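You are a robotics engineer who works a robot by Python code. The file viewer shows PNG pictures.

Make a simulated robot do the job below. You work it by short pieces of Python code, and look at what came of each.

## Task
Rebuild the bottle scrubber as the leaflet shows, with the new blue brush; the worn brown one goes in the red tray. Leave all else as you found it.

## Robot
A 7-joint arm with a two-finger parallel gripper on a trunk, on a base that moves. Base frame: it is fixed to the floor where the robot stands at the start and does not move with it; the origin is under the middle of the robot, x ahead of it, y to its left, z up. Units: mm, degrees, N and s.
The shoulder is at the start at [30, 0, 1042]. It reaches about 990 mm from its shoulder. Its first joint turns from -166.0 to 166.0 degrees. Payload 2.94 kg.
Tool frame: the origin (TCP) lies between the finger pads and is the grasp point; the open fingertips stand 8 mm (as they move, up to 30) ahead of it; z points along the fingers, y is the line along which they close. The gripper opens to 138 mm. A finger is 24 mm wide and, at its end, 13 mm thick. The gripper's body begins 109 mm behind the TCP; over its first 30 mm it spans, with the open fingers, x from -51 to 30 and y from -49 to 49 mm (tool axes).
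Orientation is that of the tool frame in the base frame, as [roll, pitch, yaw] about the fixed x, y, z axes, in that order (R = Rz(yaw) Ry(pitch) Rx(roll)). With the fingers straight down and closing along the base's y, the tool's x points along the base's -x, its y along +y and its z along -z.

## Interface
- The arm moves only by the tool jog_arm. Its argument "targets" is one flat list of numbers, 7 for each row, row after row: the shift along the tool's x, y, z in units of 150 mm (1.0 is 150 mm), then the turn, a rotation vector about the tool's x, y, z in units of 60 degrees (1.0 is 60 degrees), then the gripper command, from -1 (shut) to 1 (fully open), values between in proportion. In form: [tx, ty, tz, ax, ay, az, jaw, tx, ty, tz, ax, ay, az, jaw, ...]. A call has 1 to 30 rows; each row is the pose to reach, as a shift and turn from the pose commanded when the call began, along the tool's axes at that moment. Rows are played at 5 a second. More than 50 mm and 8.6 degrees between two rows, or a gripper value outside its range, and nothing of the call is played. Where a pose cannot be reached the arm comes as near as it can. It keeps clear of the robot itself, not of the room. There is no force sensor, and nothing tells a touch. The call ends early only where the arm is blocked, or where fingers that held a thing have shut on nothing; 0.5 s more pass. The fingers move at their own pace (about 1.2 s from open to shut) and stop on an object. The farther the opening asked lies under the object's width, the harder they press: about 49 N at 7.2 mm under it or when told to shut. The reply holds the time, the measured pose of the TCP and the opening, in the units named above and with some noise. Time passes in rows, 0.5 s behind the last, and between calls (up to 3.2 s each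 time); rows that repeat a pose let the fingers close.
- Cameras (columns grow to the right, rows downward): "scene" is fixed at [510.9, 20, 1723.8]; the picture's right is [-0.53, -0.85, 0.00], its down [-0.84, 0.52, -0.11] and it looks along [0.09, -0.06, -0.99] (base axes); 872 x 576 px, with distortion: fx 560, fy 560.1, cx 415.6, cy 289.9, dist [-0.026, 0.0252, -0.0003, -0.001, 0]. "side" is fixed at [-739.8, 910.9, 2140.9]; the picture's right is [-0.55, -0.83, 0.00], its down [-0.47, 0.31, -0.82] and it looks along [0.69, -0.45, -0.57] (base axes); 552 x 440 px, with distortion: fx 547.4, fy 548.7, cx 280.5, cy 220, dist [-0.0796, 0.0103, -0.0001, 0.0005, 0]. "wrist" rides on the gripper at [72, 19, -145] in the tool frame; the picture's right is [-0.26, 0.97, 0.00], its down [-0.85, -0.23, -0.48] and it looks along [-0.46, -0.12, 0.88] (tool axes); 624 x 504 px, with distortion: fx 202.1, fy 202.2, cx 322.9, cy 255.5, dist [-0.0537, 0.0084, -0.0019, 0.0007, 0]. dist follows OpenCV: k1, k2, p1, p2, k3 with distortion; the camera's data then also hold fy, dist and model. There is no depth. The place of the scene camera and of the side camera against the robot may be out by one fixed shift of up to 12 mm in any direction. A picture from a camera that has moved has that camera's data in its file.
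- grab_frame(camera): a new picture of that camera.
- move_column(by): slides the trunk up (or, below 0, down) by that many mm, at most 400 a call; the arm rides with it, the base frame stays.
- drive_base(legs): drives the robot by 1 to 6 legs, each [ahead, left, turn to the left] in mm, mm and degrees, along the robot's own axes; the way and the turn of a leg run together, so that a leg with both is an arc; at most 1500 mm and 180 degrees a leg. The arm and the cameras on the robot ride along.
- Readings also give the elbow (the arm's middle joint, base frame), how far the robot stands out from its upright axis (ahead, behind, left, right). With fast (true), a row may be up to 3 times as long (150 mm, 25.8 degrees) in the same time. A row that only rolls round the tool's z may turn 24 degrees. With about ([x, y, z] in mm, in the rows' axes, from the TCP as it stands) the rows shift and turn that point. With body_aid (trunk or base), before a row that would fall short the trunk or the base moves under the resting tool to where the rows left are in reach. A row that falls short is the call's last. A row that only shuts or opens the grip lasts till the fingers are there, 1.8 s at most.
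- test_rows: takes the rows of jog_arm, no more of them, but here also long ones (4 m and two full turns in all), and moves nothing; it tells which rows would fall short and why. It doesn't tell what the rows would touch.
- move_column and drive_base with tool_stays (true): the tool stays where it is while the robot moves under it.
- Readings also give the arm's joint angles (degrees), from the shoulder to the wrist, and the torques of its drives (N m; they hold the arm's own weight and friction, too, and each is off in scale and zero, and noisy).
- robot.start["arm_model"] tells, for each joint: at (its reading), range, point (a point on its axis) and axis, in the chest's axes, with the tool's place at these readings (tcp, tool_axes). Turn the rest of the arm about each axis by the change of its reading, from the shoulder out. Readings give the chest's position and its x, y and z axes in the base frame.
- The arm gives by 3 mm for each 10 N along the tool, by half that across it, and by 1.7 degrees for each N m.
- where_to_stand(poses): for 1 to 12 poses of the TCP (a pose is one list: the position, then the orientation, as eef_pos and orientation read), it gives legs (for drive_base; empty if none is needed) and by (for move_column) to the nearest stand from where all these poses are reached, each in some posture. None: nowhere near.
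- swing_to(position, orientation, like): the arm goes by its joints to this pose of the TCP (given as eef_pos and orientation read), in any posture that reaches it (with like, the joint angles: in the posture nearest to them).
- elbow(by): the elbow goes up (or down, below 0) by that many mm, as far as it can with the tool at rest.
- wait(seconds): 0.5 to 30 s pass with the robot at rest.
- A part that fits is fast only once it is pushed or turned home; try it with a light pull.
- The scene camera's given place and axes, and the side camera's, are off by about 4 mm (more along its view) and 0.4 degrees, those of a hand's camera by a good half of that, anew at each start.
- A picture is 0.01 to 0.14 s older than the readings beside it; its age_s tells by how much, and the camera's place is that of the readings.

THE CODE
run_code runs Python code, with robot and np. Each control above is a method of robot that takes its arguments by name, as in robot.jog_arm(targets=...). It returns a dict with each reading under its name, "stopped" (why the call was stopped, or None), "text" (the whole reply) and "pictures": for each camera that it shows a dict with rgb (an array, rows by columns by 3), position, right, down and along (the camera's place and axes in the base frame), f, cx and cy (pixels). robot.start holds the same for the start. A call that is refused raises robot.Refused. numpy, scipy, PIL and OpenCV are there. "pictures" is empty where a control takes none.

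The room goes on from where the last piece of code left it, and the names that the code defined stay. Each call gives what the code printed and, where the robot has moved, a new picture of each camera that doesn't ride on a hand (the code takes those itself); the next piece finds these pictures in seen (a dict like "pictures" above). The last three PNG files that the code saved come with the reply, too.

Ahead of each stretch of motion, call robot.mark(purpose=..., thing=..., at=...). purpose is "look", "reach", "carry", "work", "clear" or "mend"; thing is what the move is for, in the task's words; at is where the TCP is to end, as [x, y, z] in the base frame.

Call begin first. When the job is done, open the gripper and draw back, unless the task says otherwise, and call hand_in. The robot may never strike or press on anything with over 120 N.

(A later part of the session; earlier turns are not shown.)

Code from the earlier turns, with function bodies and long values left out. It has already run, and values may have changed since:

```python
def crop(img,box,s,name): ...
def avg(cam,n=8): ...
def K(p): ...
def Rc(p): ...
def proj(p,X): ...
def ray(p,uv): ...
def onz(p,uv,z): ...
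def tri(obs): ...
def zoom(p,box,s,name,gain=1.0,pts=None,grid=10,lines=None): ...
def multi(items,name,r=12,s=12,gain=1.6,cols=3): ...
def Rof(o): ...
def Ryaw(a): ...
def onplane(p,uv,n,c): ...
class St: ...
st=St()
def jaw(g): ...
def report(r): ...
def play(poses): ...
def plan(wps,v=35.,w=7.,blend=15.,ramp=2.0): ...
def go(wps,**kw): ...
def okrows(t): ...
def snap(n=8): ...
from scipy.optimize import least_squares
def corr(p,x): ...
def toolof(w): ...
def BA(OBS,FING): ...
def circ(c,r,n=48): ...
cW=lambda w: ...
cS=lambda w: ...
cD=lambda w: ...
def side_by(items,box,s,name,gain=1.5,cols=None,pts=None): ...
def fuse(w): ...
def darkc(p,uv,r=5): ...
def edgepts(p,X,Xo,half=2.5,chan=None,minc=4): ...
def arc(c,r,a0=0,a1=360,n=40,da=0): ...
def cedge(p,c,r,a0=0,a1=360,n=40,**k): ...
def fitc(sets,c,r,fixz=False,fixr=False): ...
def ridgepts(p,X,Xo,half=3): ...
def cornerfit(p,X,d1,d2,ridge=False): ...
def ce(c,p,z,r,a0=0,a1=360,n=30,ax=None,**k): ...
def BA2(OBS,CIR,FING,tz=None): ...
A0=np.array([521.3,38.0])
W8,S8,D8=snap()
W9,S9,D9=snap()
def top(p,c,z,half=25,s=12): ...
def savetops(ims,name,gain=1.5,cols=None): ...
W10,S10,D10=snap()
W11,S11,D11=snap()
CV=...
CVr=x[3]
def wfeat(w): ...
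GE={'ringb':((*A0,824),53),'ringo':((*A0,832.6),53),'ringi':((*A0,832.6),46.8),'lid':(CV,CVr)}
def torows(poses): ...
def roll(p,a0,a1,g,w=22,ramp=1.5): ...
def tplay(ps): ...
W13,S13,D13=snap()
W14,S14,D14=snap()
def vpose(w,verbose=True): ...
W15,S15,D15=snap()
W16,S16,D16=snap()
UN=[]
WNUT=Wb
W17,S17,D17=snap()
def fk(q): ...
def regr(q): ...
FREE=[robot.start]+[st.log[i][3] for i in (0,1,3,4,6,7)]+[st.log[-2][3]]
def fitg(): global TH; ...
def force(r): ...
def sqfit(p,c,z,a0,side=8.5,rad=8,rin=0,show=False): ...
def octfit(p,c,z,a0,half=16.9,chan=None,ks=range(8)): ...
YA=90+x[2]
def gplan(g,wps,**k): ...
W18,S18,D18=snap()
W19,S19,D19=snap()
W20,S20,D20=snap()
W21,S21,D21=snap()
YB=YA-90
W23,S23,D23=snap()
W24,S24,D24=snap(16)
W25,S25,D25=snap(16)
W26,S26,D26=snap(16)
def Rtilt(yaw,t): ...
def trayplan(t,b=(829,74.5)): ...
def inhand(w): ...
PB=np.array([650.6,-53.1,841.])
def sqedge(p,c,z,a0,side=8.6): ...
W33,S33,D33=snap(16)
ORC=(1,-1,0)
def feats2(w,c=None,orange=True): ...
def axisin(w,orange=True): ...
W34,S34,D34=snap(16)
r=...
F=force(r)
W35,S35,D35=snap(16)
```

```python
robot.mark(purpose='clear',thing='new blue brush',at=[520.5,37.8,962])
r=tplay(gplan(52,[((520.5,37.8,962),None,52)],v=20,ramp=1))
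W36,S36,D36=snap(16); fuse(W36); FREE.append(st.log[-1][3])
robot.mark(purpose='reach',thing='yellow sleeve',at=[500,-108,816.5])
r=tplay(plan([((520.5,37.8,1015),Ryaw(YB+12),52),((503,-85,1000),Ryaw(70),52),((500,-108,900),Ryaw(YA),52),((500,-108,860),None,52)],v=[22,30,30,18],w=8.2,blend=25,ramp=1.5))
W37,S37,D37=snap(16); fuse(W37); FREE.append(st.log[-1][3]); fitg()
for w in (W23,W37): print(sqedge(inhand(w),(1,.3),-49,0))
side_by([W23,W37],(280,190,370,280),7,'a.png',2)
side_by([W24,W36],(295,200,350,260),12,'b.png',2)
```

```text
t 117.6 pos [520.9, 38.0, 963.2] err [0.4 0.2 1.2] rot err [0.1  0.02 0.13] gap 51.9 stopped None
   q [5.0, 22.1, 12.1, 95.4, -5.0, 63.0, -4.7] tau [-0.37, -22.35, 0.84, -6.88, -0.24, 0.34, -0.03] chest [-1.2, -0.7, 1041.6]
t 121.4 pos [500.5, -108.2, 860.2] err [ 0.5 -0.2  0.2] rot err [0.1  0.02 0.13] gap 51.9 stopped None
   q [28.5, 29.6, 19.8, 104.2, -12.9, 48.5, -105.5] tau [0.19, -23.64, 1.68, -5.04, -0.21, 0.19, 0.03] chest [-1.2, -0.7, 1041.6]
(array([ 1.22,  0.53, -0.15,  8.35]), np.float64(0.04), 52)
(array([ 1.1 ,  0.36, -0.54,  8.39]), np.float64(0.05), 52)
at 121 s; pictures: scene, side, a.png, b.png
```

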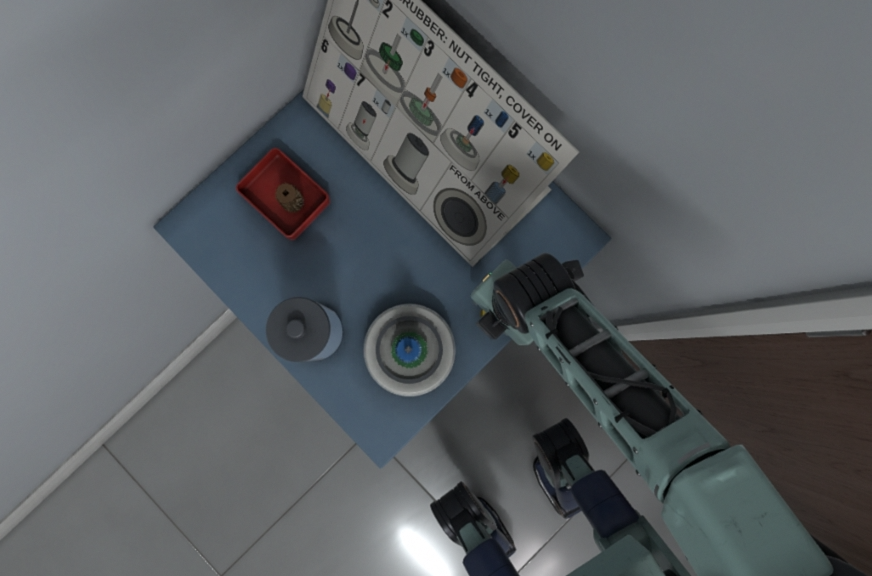

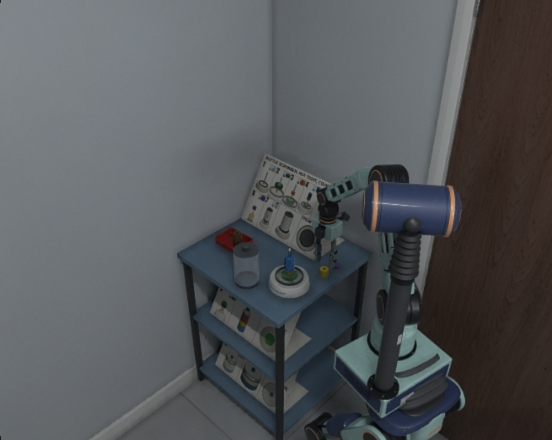

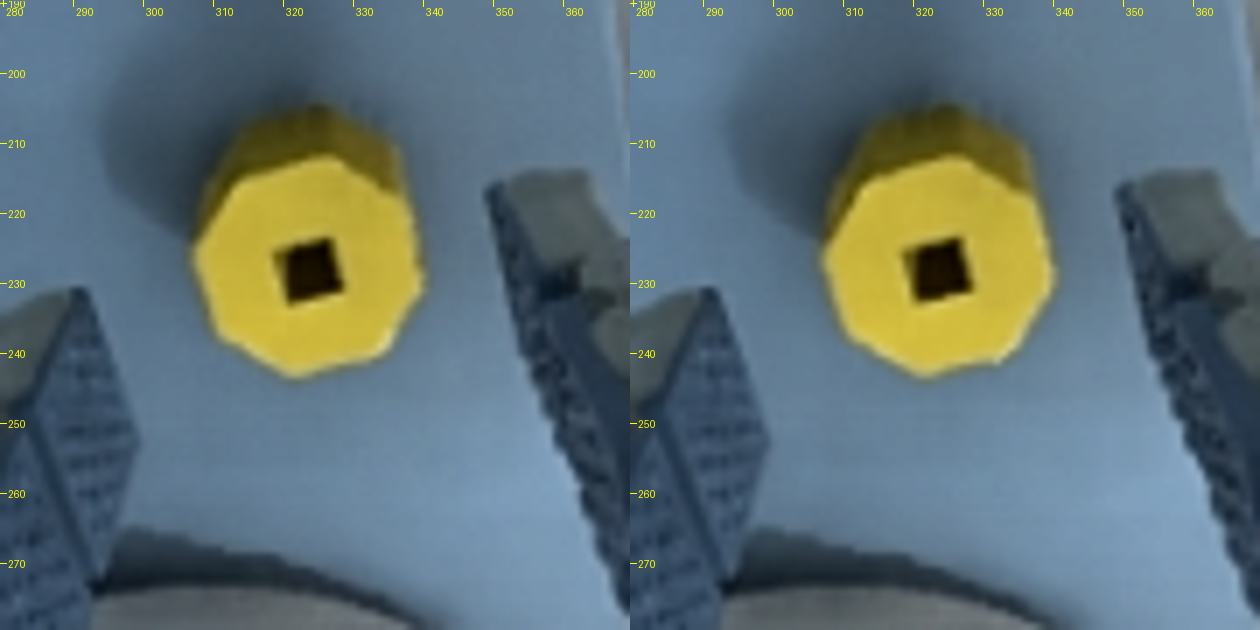

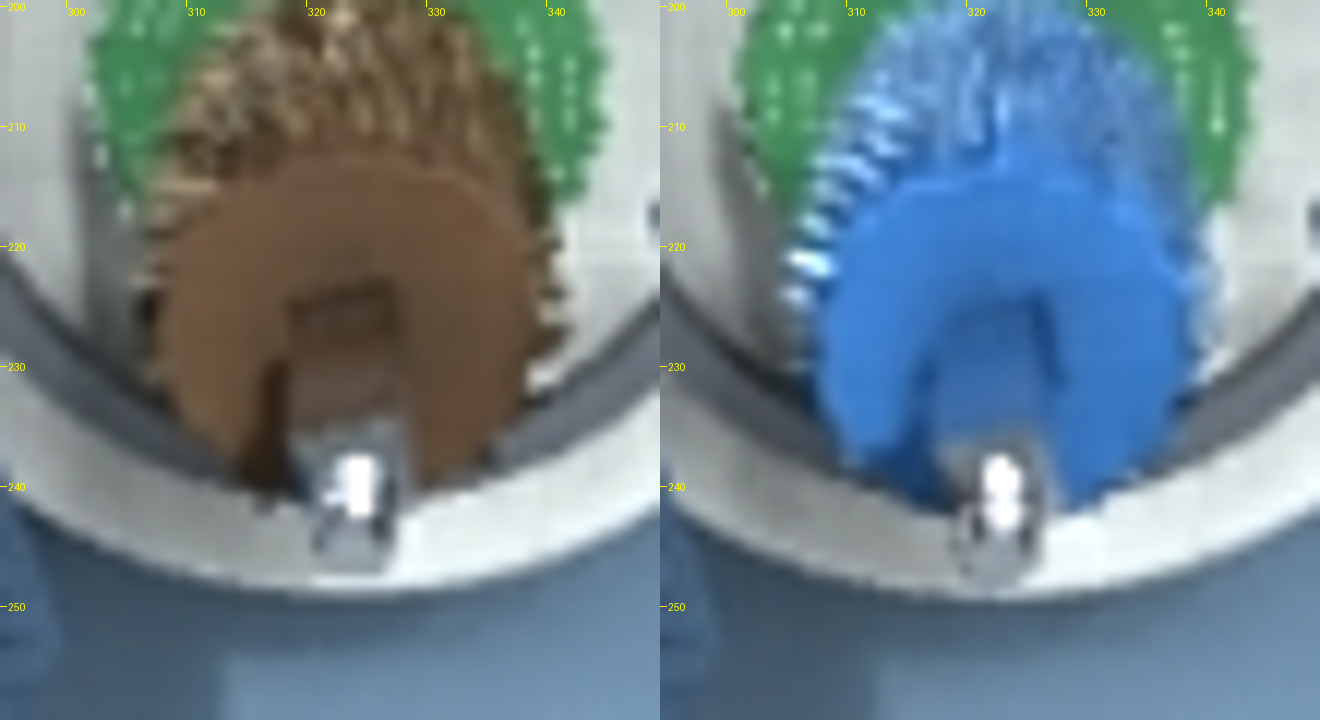

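```python
robot.mark(purpose='reach',thing='yellow sleeve',at=[500,-108,816.5])
ps=plan([((500,-108,816.5),None,44)],v=16,ramp=1.5); ps.append((ps[-1][0],ps[-1][1],0))
r=tplay(ps); print(force(r))
W38,S38,D38=snap(); fuse(W38); h=sqedge(inhand(W38),(1.2,.3),-6,0); print(h)
assert 32<r['finger_gap']<35 and abs(h[0][0]-1.2)<1.5
robot.mark(purpose='carry',thing='yellow sleeve',at=[521,37.7,950])
r=tplay(plan([((500,-108,900),None,0),((507,-60,1015),None,0),((520.9,37.7,1028),None,0),((520.9,37.7,997),None,0)],v=[28,32,26,10],blend=20,ramp=1.5)); print(force(r))
W39,S39,D39=snap(16); fuse(W39); FREE.append(st.log[-1][3]); fitg(); print(sqedge(inhand(W39),(1.2,.3),-6,0))
for w in (W19,W20,W21,W39): print(w['tool'][0],axisin(w,False))
side_by([W21,W39],(270,135,380,280),6.5,'a.png',1.6,pts=[np.concatenate([e for k,e in feats2(w,orange=False)]) for w in (W21,W39)])
```

```text
t 123.7 pos [499.6, -107.3, 814.2] err [-0.4  0.7 -2.3] rot err [ 0.05  0.22 -0.07] gap 33.8 stopped None
   q [27.3, 34.1, 18.3, 105.4, -14.9, 43.0, -103.8] tau [0.02, -23.61, 2.13, -5.08, -0.28, 0.32, 0.03] chest [-1.2, -0.7, 1041.6]
[-0.02  0.22  0.05]
(array([ 1.51,  0.29, -0.18,  8.58]), np.float64(0.04), 52)
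t 127.2 pos [520.5, 37.1, 995.6] err [-0.4 -0.6 -1.4] rot err [ 0.   -0.    0.03] gap 33.8 stopped None
   q [15.9, 21.7, 26.2, 92.1, -10.1, 68.6, -90.5] tau [-0.19, -21.33, 1.85, -6.59, -0.31, 0.17, 0.08] chest [-1.1, -0.7, 1041.6]
[-0.35  0.22  0.64]
(array([ 1.48,  0.31, -0.39,  8.56]), np.float64(0.04), 52)
[522.48  39.26 985.95] {'ringo': array([-1.26, -0.32]), 'base': array([-1.39, -0.83])}
[520.39  37.13 951.72] {'ringo': array([0.11, 1.3 ]), 'base': array([0.02, 0.8 ])}
[520.21  37.54 972.76] {'ringo': array([0.63, 1.22]), 'base': array([0.37, 0.86])}
[520.74  37.58 995.81] {'ringo': array([0.17, 0.86]), 'base': array([-0.18,  0.52])}
at 127 s; pictures: scene, side, a.png
```

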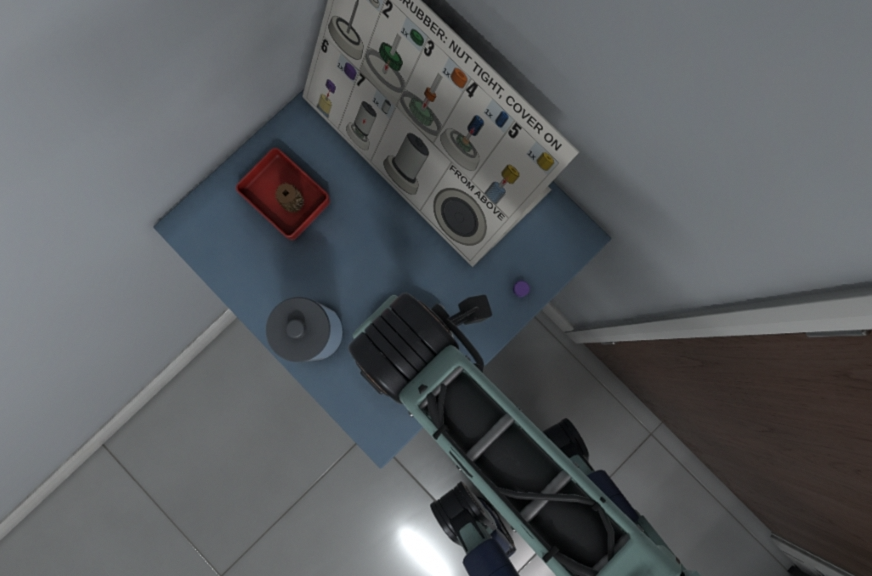

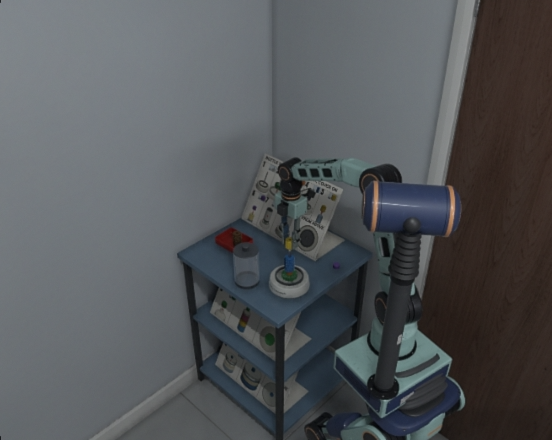

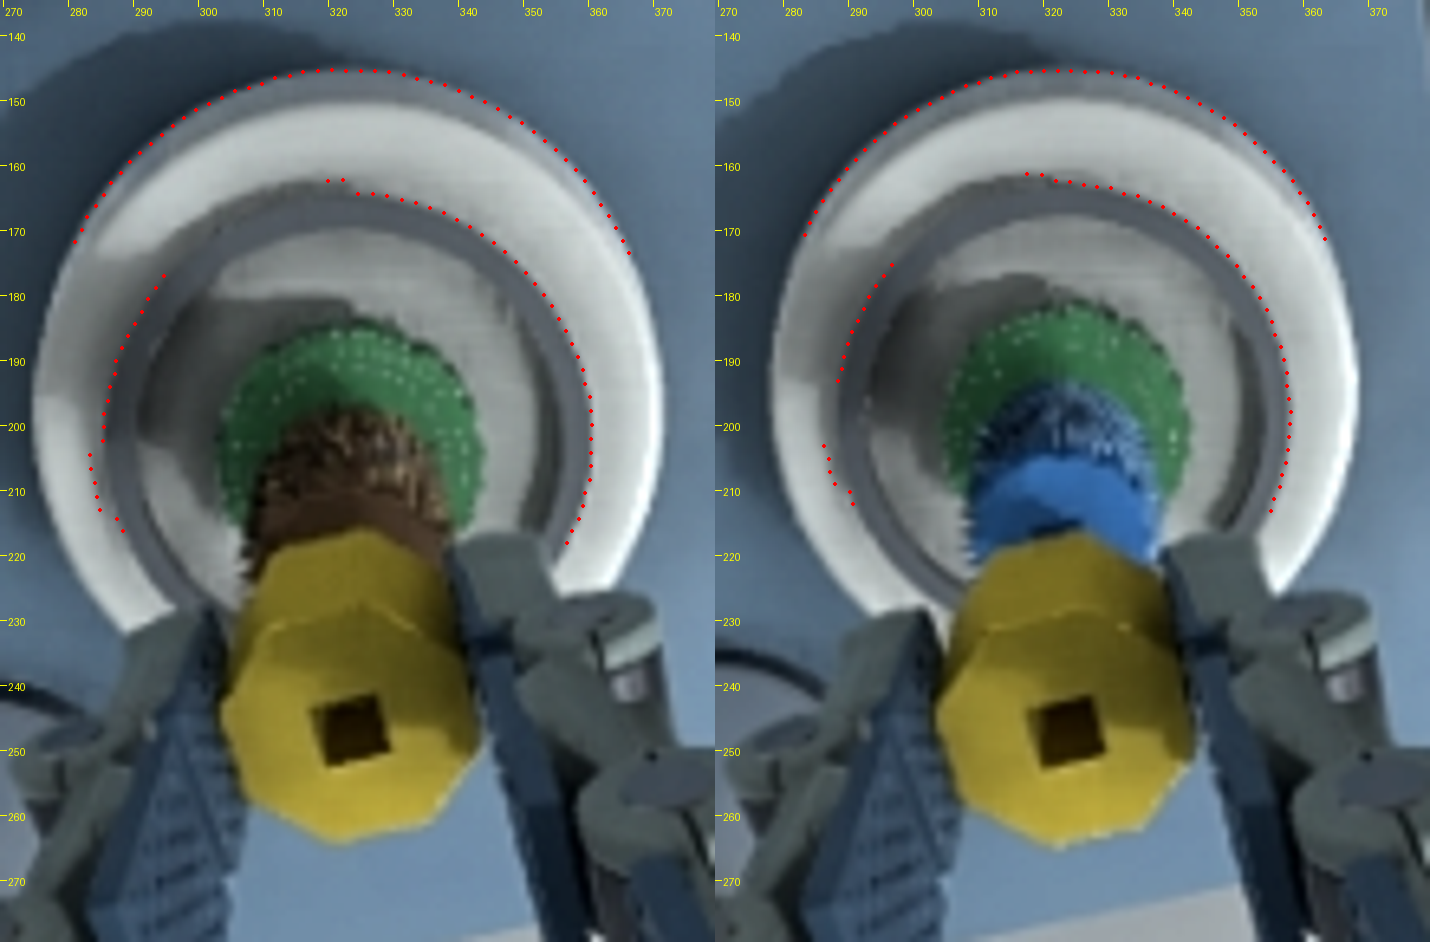

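```python
robot.mark(purpose='carry',thing='yellow sleeve',at=[520.9,37.3,948.5])
r=tplay(plan([((520.85,37.3,993),None,0),((520.85,37.3,975),None,0)],v=4,blend=1,ramp=1)); F=force(r); print(F)
if F[2]<6:
    r=tplay(plan([((520.85,37.3,955),None,0),((520.85,37.3,948.5),None,0)],v=[7,3.5],blend=1,ramp=1)); F=force(r); print(F)
W40,S40,D40=snap(16); fuse(W40); print(W40['tool'][0],axisin(W40,False))
side_by([W20,W40],(290,195,360,275),10,'a.png',1.8)
side_by([D20,D40],(260,215,320,305),10,'c.png')
for s_ in (S19,S40): print('nut',fitc([(cS(s_),cedge(cS(s_),(509,-174,794),12.7,chan=(1,-1,0)))],(509,-174,794),12.7,fixz=True))
```

```text
t 128.9 pos [521.4, 36.9, 976.1] err [ 0.55 -0.4   1.1 ] rot err [ 0.02 -0.1   0.03] gap 33.8 stopped None
   q [15.8, 22.7, 25.9, 94.3, -10.6, 65.4, -90.1] tau [-0.43, -20.01, 1.55, -6.48, -0.35, 0.43, 0.11] chest [-1.2, -0.7, 1041.6]
[0.34 0.49 1.4 ]
t 130.2 pos [521.3, 37.5, 949.9] err [0.45 0.2  1.4 ] rot err [ 0.12 -0.08  0.03] gap 33.8 stopped None
   q [15.3, 24.3, 25.4, 96.3, -11.5, 61.9, -89.4] tau [0.43, -19.78, 1.65, -5.1, -0.38, 0.31, 0.0] chest [-1.4, -0.7, 1041.7]
[-0.01  0.65  4.28]
[520.92  37.71 949.98] {'ringo': array([0.01, 0.69]), 'base': array([-0.11,  0.39])}
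nut (array([ 508.5 , -172.75,  794.  ,   13.19]), np.float64(0.198241846898771))
nut (array([ 508.55, -172.69,  794.  ,   13.25]), np.float64(0.1432270692063371))
at 130 s; pictures: scene, side, a.png, c.png
```

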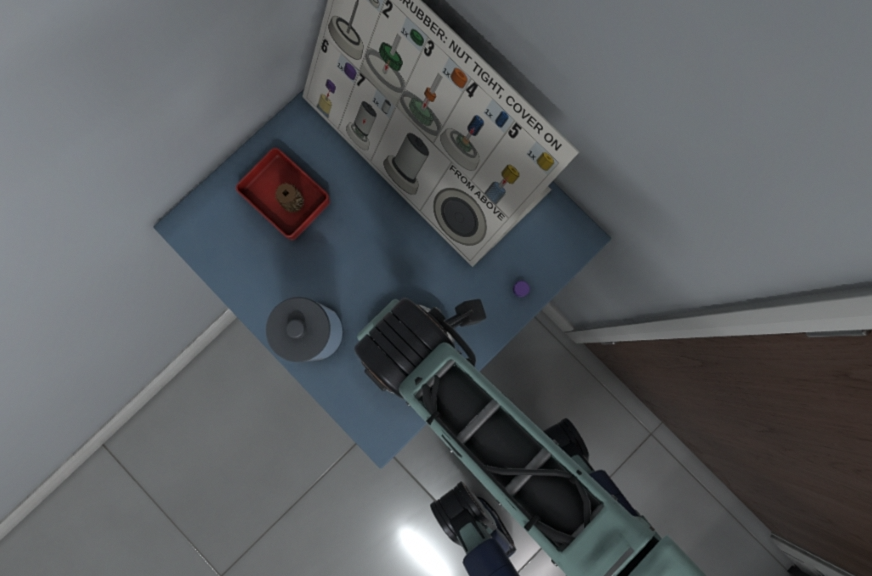

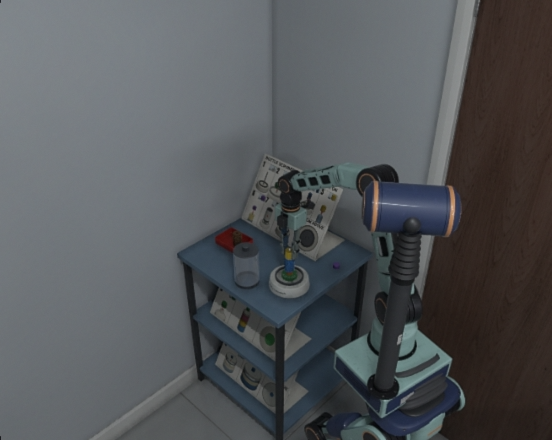

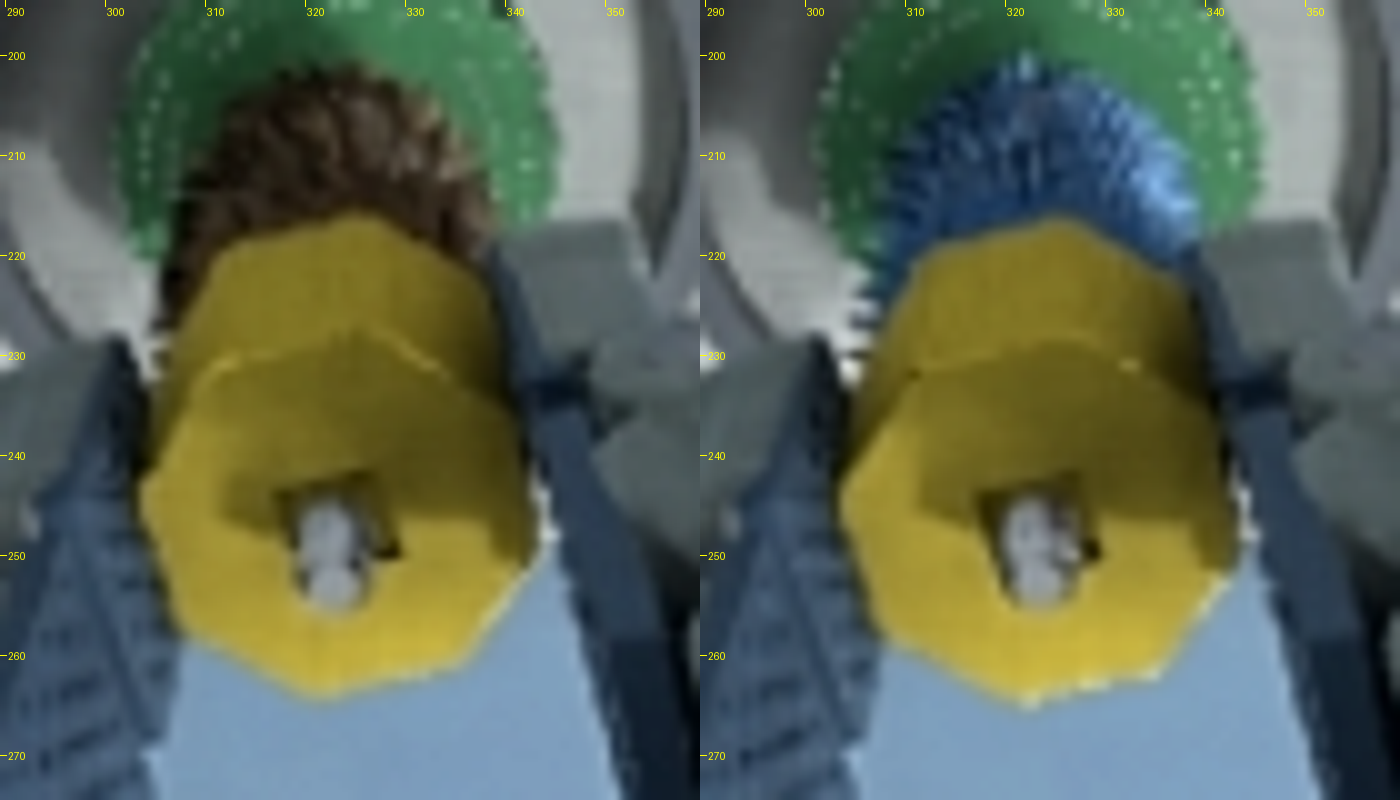

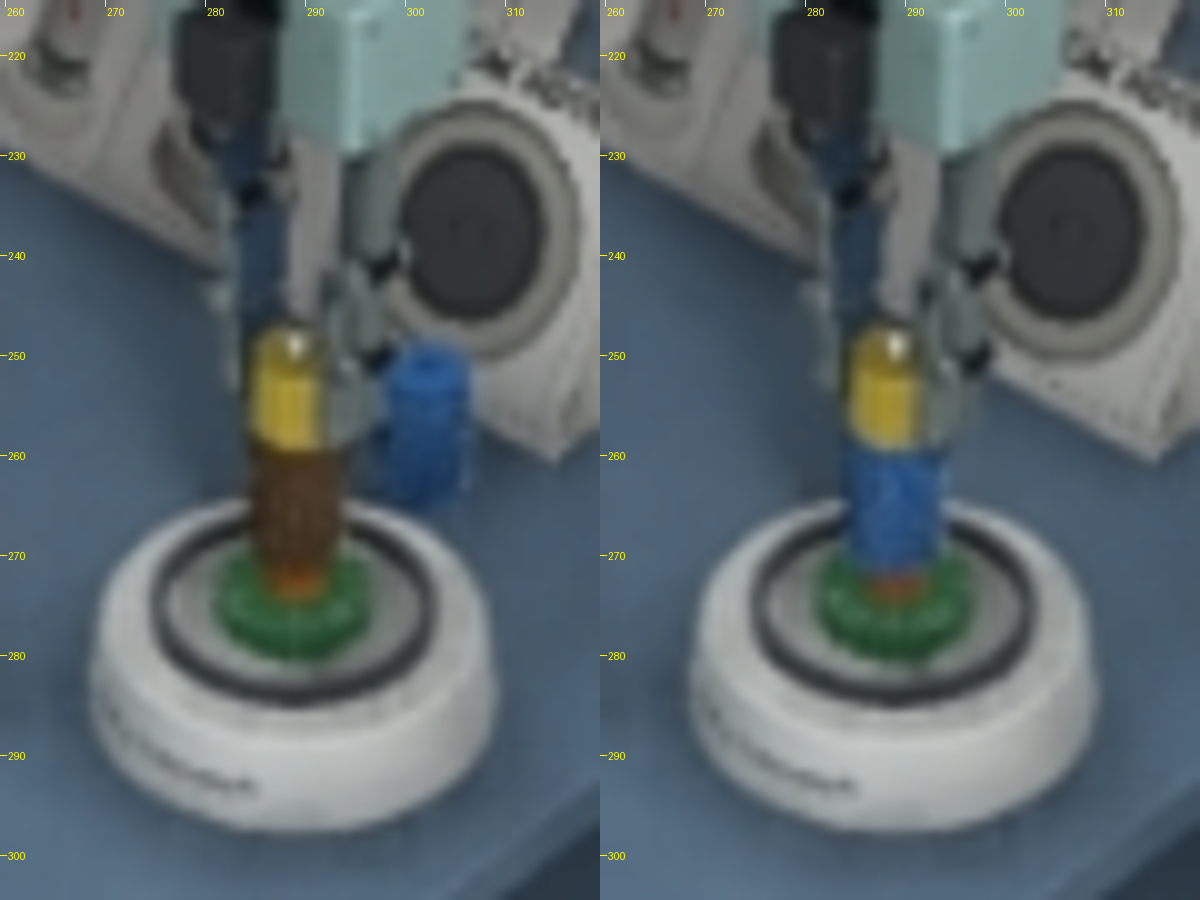

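```python
robot.mark(purpose='clear',thing='yellow sleeve',at=[521,37.5,985])
r=tplay(gplan(50,[((521,37.5,985),None,50)],v=20,ramp=1))
W41,S41,D41=snap(); fuse(W41); FREE.append(st.log[-1][3])
robot.mark(purpose='reach',thing='nut',at=[510,-175,813])
r=tplay(plan([((521,37.5,1018),None,50),((513,-110,990),Ryaw(101),50),((510,-175,895),Ryaw(100),50),((510,-175,850),None,50)],v=[22,32,32,18],blend=25,ramp=1.5))
W42,S42,D42=snap(16); fuse(W42); FREE.append(st.log[-1][3]); fitg()
def nutin(w,z):
    q=inhand(w); c=np.array([.5,.2,z])
    for it in range(2):
        e=cedge(q,c,12.8,-85,55,30,half=2.5,chan=(.5,-1,.5)); x,m=fitc([(q,e)],c,12.8,fixz=True,fixr=True); c=x[:3]
    return c[:2],round(m,2),len(e)
for w in (W18,W42): print(nutin(w,-55))
for w in (W8,W9,W10,W11,W13,W15,WNUT,W17): print(nutin(w,-17.5))
side_by([W18,W42],(290,190,360,260),10,'a.png',2)
side_by([W19,W41],(290,190,360,260),10,'b.png',1.8)
```

```text
t 131.8 pos [520.8, 37.7, 985.8] err [-0.2  0.2  0.8] rot err [ 0.22 -0.05  0.03] gap 50.1 stopped None
   q [15.7, 22.2, 26.0, 93.3, -10.2, 66.7, -90.3] tau [-0.18, -20.48, 2.1, -6.8, -0.25, 0.27, -0.01] chest [-1.3, -0.7, 1041.6]
t 135.0 pos [509.8, -174.2, 850.0] err [-0.2  0.8  0. ] rot err [-0.08 -0.12  0.3 ] gap 50.1 stopped None
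   q [32.8, 33.7, 17.1, 98.5, -12.5, 49.5, -110.6] tau [-0.24, -24.12, 1.47, -5.34, -0.3, 0.19, 0.08] chest [-1.2, -0.7, 1041.6]
(array([0.68, 1.14]), np.float64(0.14), 30)
(array([0.33, 0.2 ]), np.float64(0.02), 30)
(array([0.8 , 0.28]), np.float64(0.1), 24)
(array([ 0.1 , -0.22]), np.float64(0.09), 21)
(array([-0.04,  0.8 ]), np.float64(0.13), 26)
(array([0.34, 0.42]), np.float64(0.11), 25)
(array([0.61, 0.18]), np.float64(0.06), 24)
(array([0.77, 0.29]), np.float64(0.06), 24)
(array([1.41, 0.21]), np.float64(0.13), 25)
(array([1.22, 0.61]), np.float64(0.08), 24)
at 135 s; pictures: scene, side, a.png, b.png
```

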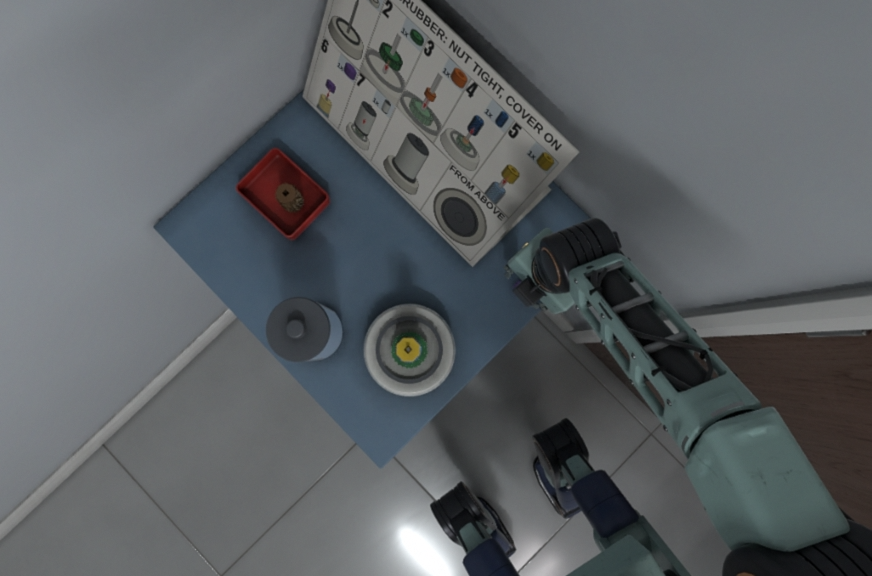

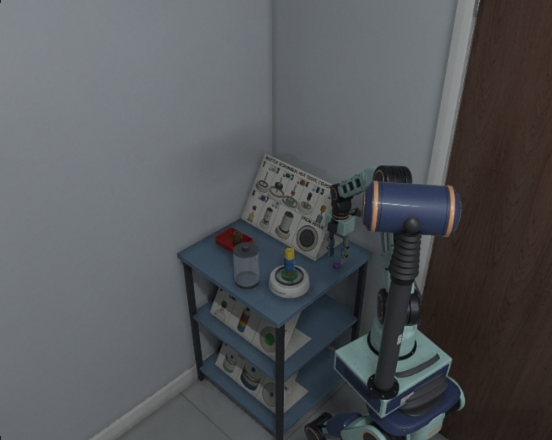

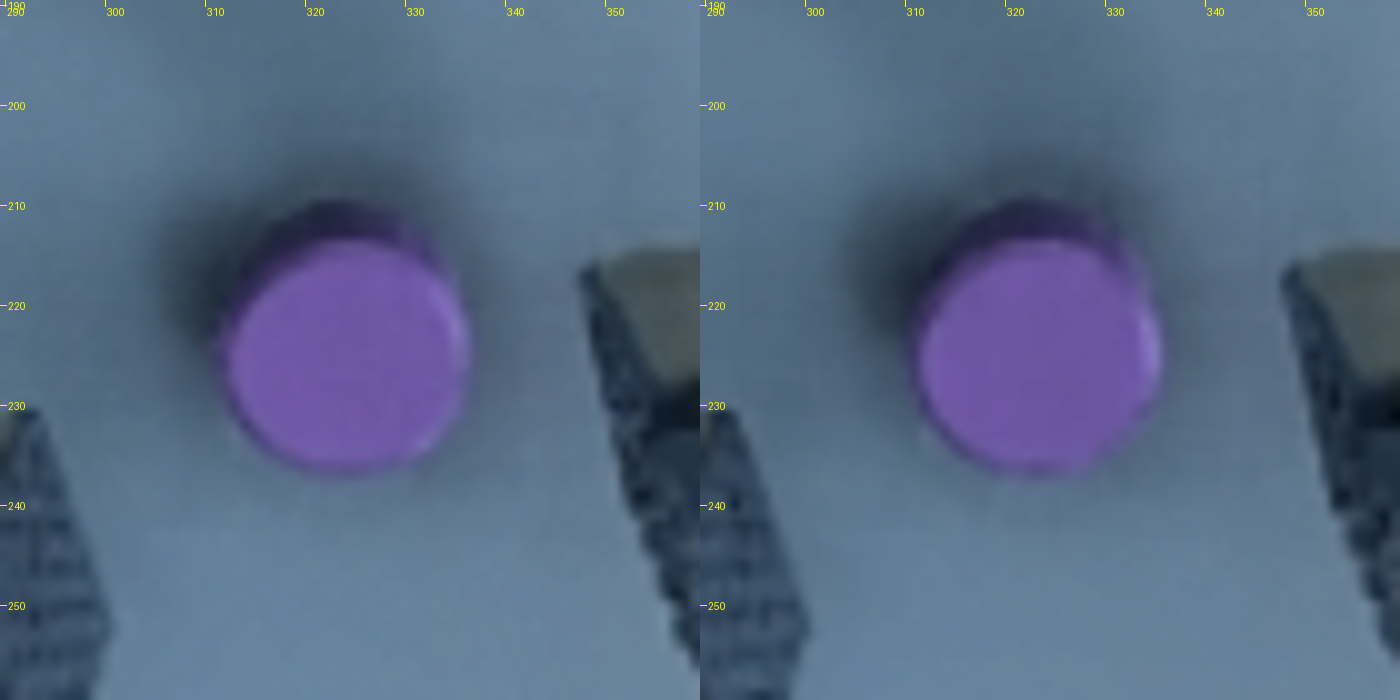

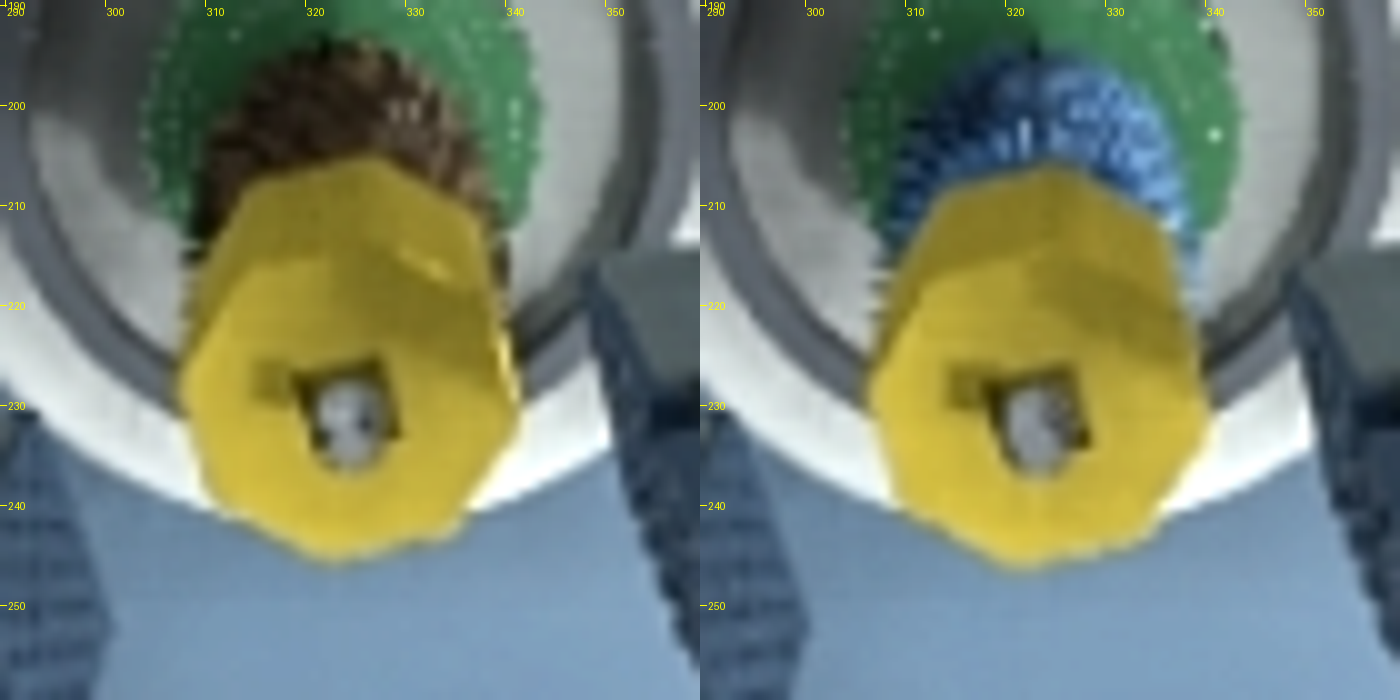

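```python
robot.mark(purpose='reach',thing='nut',at=[510,-175,813.3])
ps=plan([((510,-174.9,813.3),None,38)],v=14,ramp=1.5); ps.append((ps[-1][0],ps[-1][1],0))
r=tplay(ps); print(force(r))
W43,S43,D43=snap(); fuse(W43); h=nutin(W43,-18.2); print(h)
assert 24.5<r['finger_gap']<27 and abs(h[0][0])<2
robot.mark(purpose='carry',thing='nut',at=[521.3,38.1,983])
r=tplay(plan([((510,-175,880),None,0),((514,-95,1000),Ryaw(130),0),((521.3,38.1,1022),Ryaw(178),0),((521.3,38.1,992),Ryaw(185),0)],v=[26,32,28,10],w=8.2,blend=20,ramp=1.5)); print(force(r))
W44,S44,D44=snap(16); fuse(W44); FREE.append(st.log[-1][3]); fitg(); print(nutin(W44,-18.2))
for w in (W14,W16,UN[0][1],WNUT,W44): print(w['tool'][0],axisin(w,False),nutin(w,-18.2))
side_by([UN[0][1],W44],(270,135,380,280),6.5,'a.png',1.6,pts=[np.concatenate([e for k,e in feats2(w,orange=False)]) for w in (UN[0][1],W44)])
```

```text
t 136.9 pos [510.2, -174.8, 812.3] err [ 0.2  0.1 -1. ] rot err [-0.08 -0.12  0.  ] gap 25.6 stopped None
   q [32.0, 37.5, 16.0, 99.1, -13.8, 45.2, -109.2] tau [-0.51, -24.75, 1.65, -4.83, -0.24, 0.24, 0.04] chest [-1.2, -0.7, 1041.6]
[-0.16  0.04  1.44]
(array([2.02, 0.63]), np.float64(0.09), 25)
Traceback (most recent call last):
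  File "code54", line 6, in <module>
    assert 24.5<r['finger_gap']<27 and abs(h[0][0])<2
           ^^^^^^^^^^^^^^^^^^^^^^^^^^^^^^^^^^^^^^^^^^
AssertionError
at 137 s; pictures: scene, side
```

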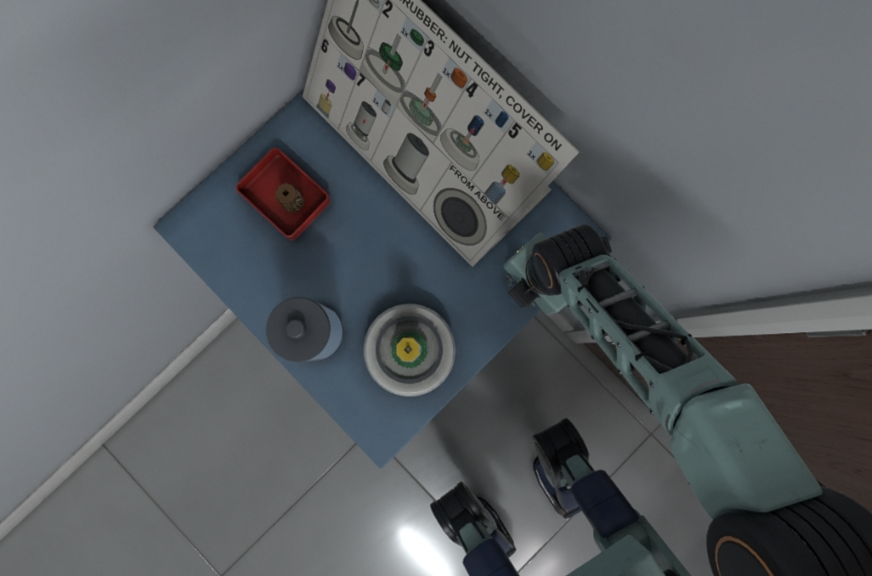

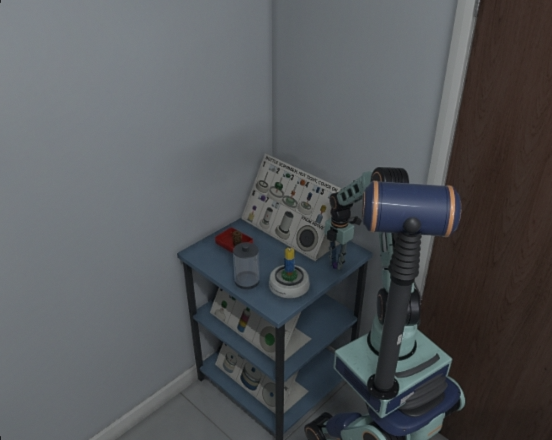

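```python
robot.mark(purpose='carry',thing='nut',at=[521.7,38.1,983])
r=tplay(plan([((510,-175,880),None,0),((514,-95,1000),Ryaw(130),0),((521.7,38.1,1022),Ryaw(178),0),((521.7,38.1,992),Ryaw(185),0)],v=[26,32,28,10],w=8.2,blend=20,ramp=1.5)); print(force(r))
W44,S44,D44=snap(16); fuse(W44); FREE.append(st.log[-1][3]); fitg()
for w in (W13,W14,W15,W16,UN[0][0],UN[0][1],UN[1][0],WNUT,W44): print(w['tool'][0],axisin(w,False),nutin(w,-17.5))
side_by([UN[0][1],W44],(270,135,380,280),6.5,'a.png',1.6,pts=[np.concatenate([e for k,e in feats2(w,orange=False)]) for w in (UN[0][1],W44)])
```

```text
t 141.0 pos [521.6, 38.0, 992.1] err [-0.1 -0.1  0.1] rot err [-0.02  0.2  -0.1 ] gap 25.6 stopped None
   q [26.4, 24.8, 40.8, 92.3, -17.0, 69.4, -167.1] tau [-0.14, -20.31, 2.88, -6.37, -0.25, 0.12, 0.11] chest [-1.2, -0.7, 1041.6]
[-0.55 -0.07  1.47]
[520.85  38.24 978.91] {'ringo': array([-0.25, -0.4 ]), 'base': array([ 0.51, -0.42])} (array([0.61, 0.18]), np.float64(0.06), 24)
[521.12  38.7  980.01] {'ringo': array([-0.33, -0.41]), 'base': array([ 0.1 , -0.66])} (array([0.68, 0.21]), np.float64(0.01), 25)
[521.39  38.55 979.86] {'ringo': array([-0.5 , -0.39]), 'base': array([-0.06, -0.1 ])} (array([0.77, 0.29]), np.float64(0.06), 24)
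[521.27  38.08 981.86] {'ringo': array([-0.69, -0.33]), 'base': array([-0.2 , -0.28])} (array([0.88, 0.27]), np.float64(0.12), 25)
[521.46  37.73 982.63] {'ringo': array([-0.92, -0.08]), 'base': array([-0.44,  0.1 ])} (array([0.54, 0.31]), np.float64(0.12), 24)
[521.28  38.79 983.13] {'ringo': array([-0.65, -0.42]), 'base': array([-0.31, -0.54])} (array([0.55, 0.31]), np.float64(0.14), 24)
[522.02  39.18 982.31] {'ringo': array([-1.04, -0.45]), 'base': array([-0.73, -0.46])} (array([1.29, 0.29]), np.float64(0.09), 25)
[521.74  37.64 987.03] {'ringo': array([-0.21,  0.24]), 'base': array([0.07, 0.17])} (array([1.41, 0.21]), np.float64(0.13), 25)
[521.48  37.8  992.33] {'ringo': array([-0.48,  0.05]), 'base': array([-0.05,  0.1 ])} (array([1.91, 0.17]), np.float64(0.13), 25)
at 141 s; pictures: scene, side, a.png
```

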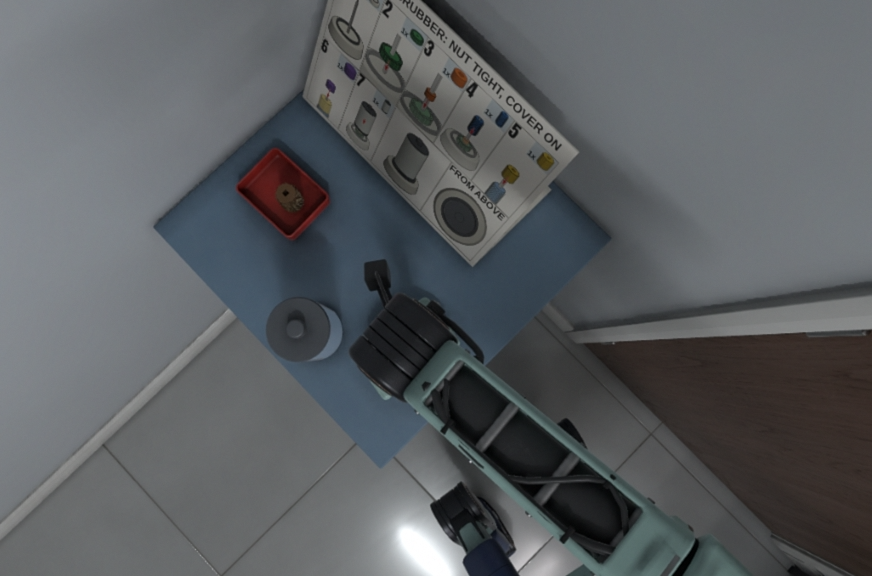

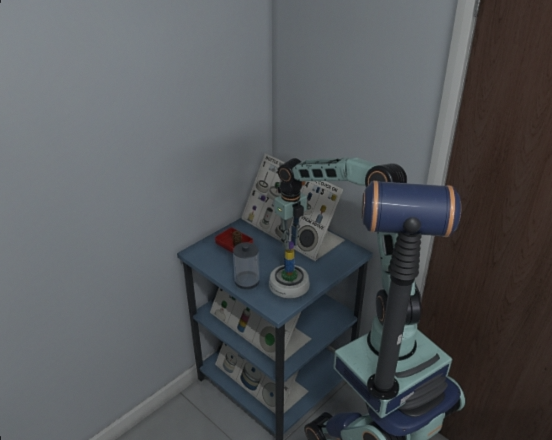

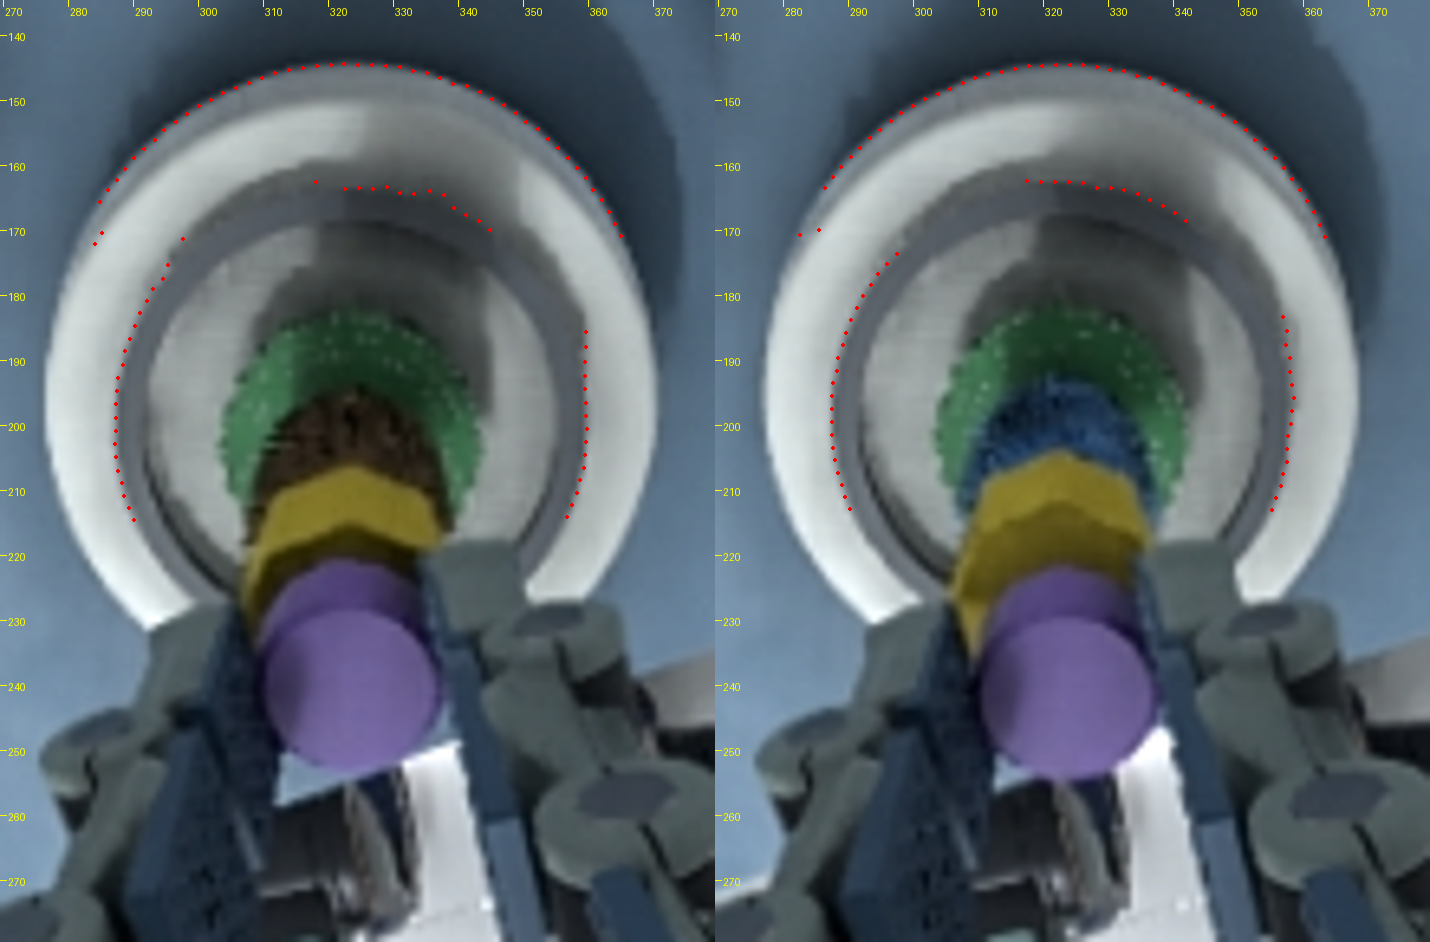

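```python
NC=np.array([521.5,38.35]); ECC=1.1
def npose(a,z,g=0): return (np.array([NC[0]-ECC*np.cos(np.radians(a)),NC[1]-ECC*np.sin(np.radians(a)),z]),Ryaw(a),g)
robot.mark(purpose='carry',thing='nut',at=npose(185,981)[0].tolist())
r=tplay([npose(185,z) for z in (991,989,986.5,984,982,981)]); print(force(r))
W45,S45,D45=snap(16); fuse(W45); print(W45['tool'][0],axisin(W45,False),nutin(W45,-17.5))
def vz(w):
    c=cW(w); cam=np.array(c['position']); F=[]
    a=np.degrees(np.arctan2(cam[1]-A0[1],cam[0]-A0[0]))
    for s in (-1,1): F.append(('ringo',cedge(c,(*A0,832.6),53,a+s*70,a+s*105,15,half=2)))
    F.append(('ringi',cedge(c,(*A0,832.6),46.8,a-40,a+40,20,half=2)))
    F.append(('base',cedge(c,(*A0,786),75.9,a-45,a+45,30,half=2.5)))
    b=np.degrees(np.arctan2(CV[1]-cam[1],CV[0]-cam[0]))
    F.append(('lid',cedge(c,CV,CVr,b-85,b+85,60,half=3.5)))
    def res(x):
        q=corr(c,x); r=[x[:3]/3,x[3:]/.1]
        for k,e in F:
            if len(e): r.append((np.linalg.norm(onz(q,e,GE[k][0][2])[:,:2]-GE[k][0][:2],axis=1)-GE[k][1])/.4)
        return np.concatenate(r)
    s=least_squares(res,np.zeros(6),loss='soft_l1'); q=corr(c,s.x)
    return w['tool'][0]+toolof(q)[0]-toolof(c)[0]
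GE['base']=((*A0,786),75.9)
for w in (W8,W13,W14,W15,W16,UN[0][0],UN[0][1],UN[1][0],WNUT,W44,W45): print(vz(w))
side_by([UN[0][1],W45],(285,170,365,270),9,'a.png')
side_by([UN[0][3],D44,D45],(278,238,300,262),17,'c.png',gain=1.7)
```

```text
t 142.4 pos [522.8, 37.4, 982.7] err [ 0.2  -1.05  1.7 ] rot err [-0.01  0.1  -0.1 ] gap 25.6 stopped None
   q [26.0, 25.5, 40.5, 93.1, -17.5, 68.0, -166.6] tau [-0.69, -18.21, 2.31, -5.99, -0.44, 0.32, 0.08] chest [-1.3, -0.7, 1041.7]
[-0.18  0.53  3.87]
[522.34  37.85 982.8 ] {'ringo': array([-1.63, -0.57]), 'base': array([-1.12, -0.55])} (array([1.83, 0.34]), np.float64(0.12), 25)
[522.02  39.28 978.54]
[521.2   38.46 978.73]
[521.32  38.29 979.89]
[521.77  38.4  980.12]
[521.79  38.36 981.21]
[521.86  38.34 981.7 ]
[522.04  38.35 982.91]
[522.33  38.28 982.29]
[521.28  37.79 987.2 ]
[521.39  37.8  992.13]
[522.73  38.43 982.21]
at 142 s; pictures: scene, side, a.png, c.png
```

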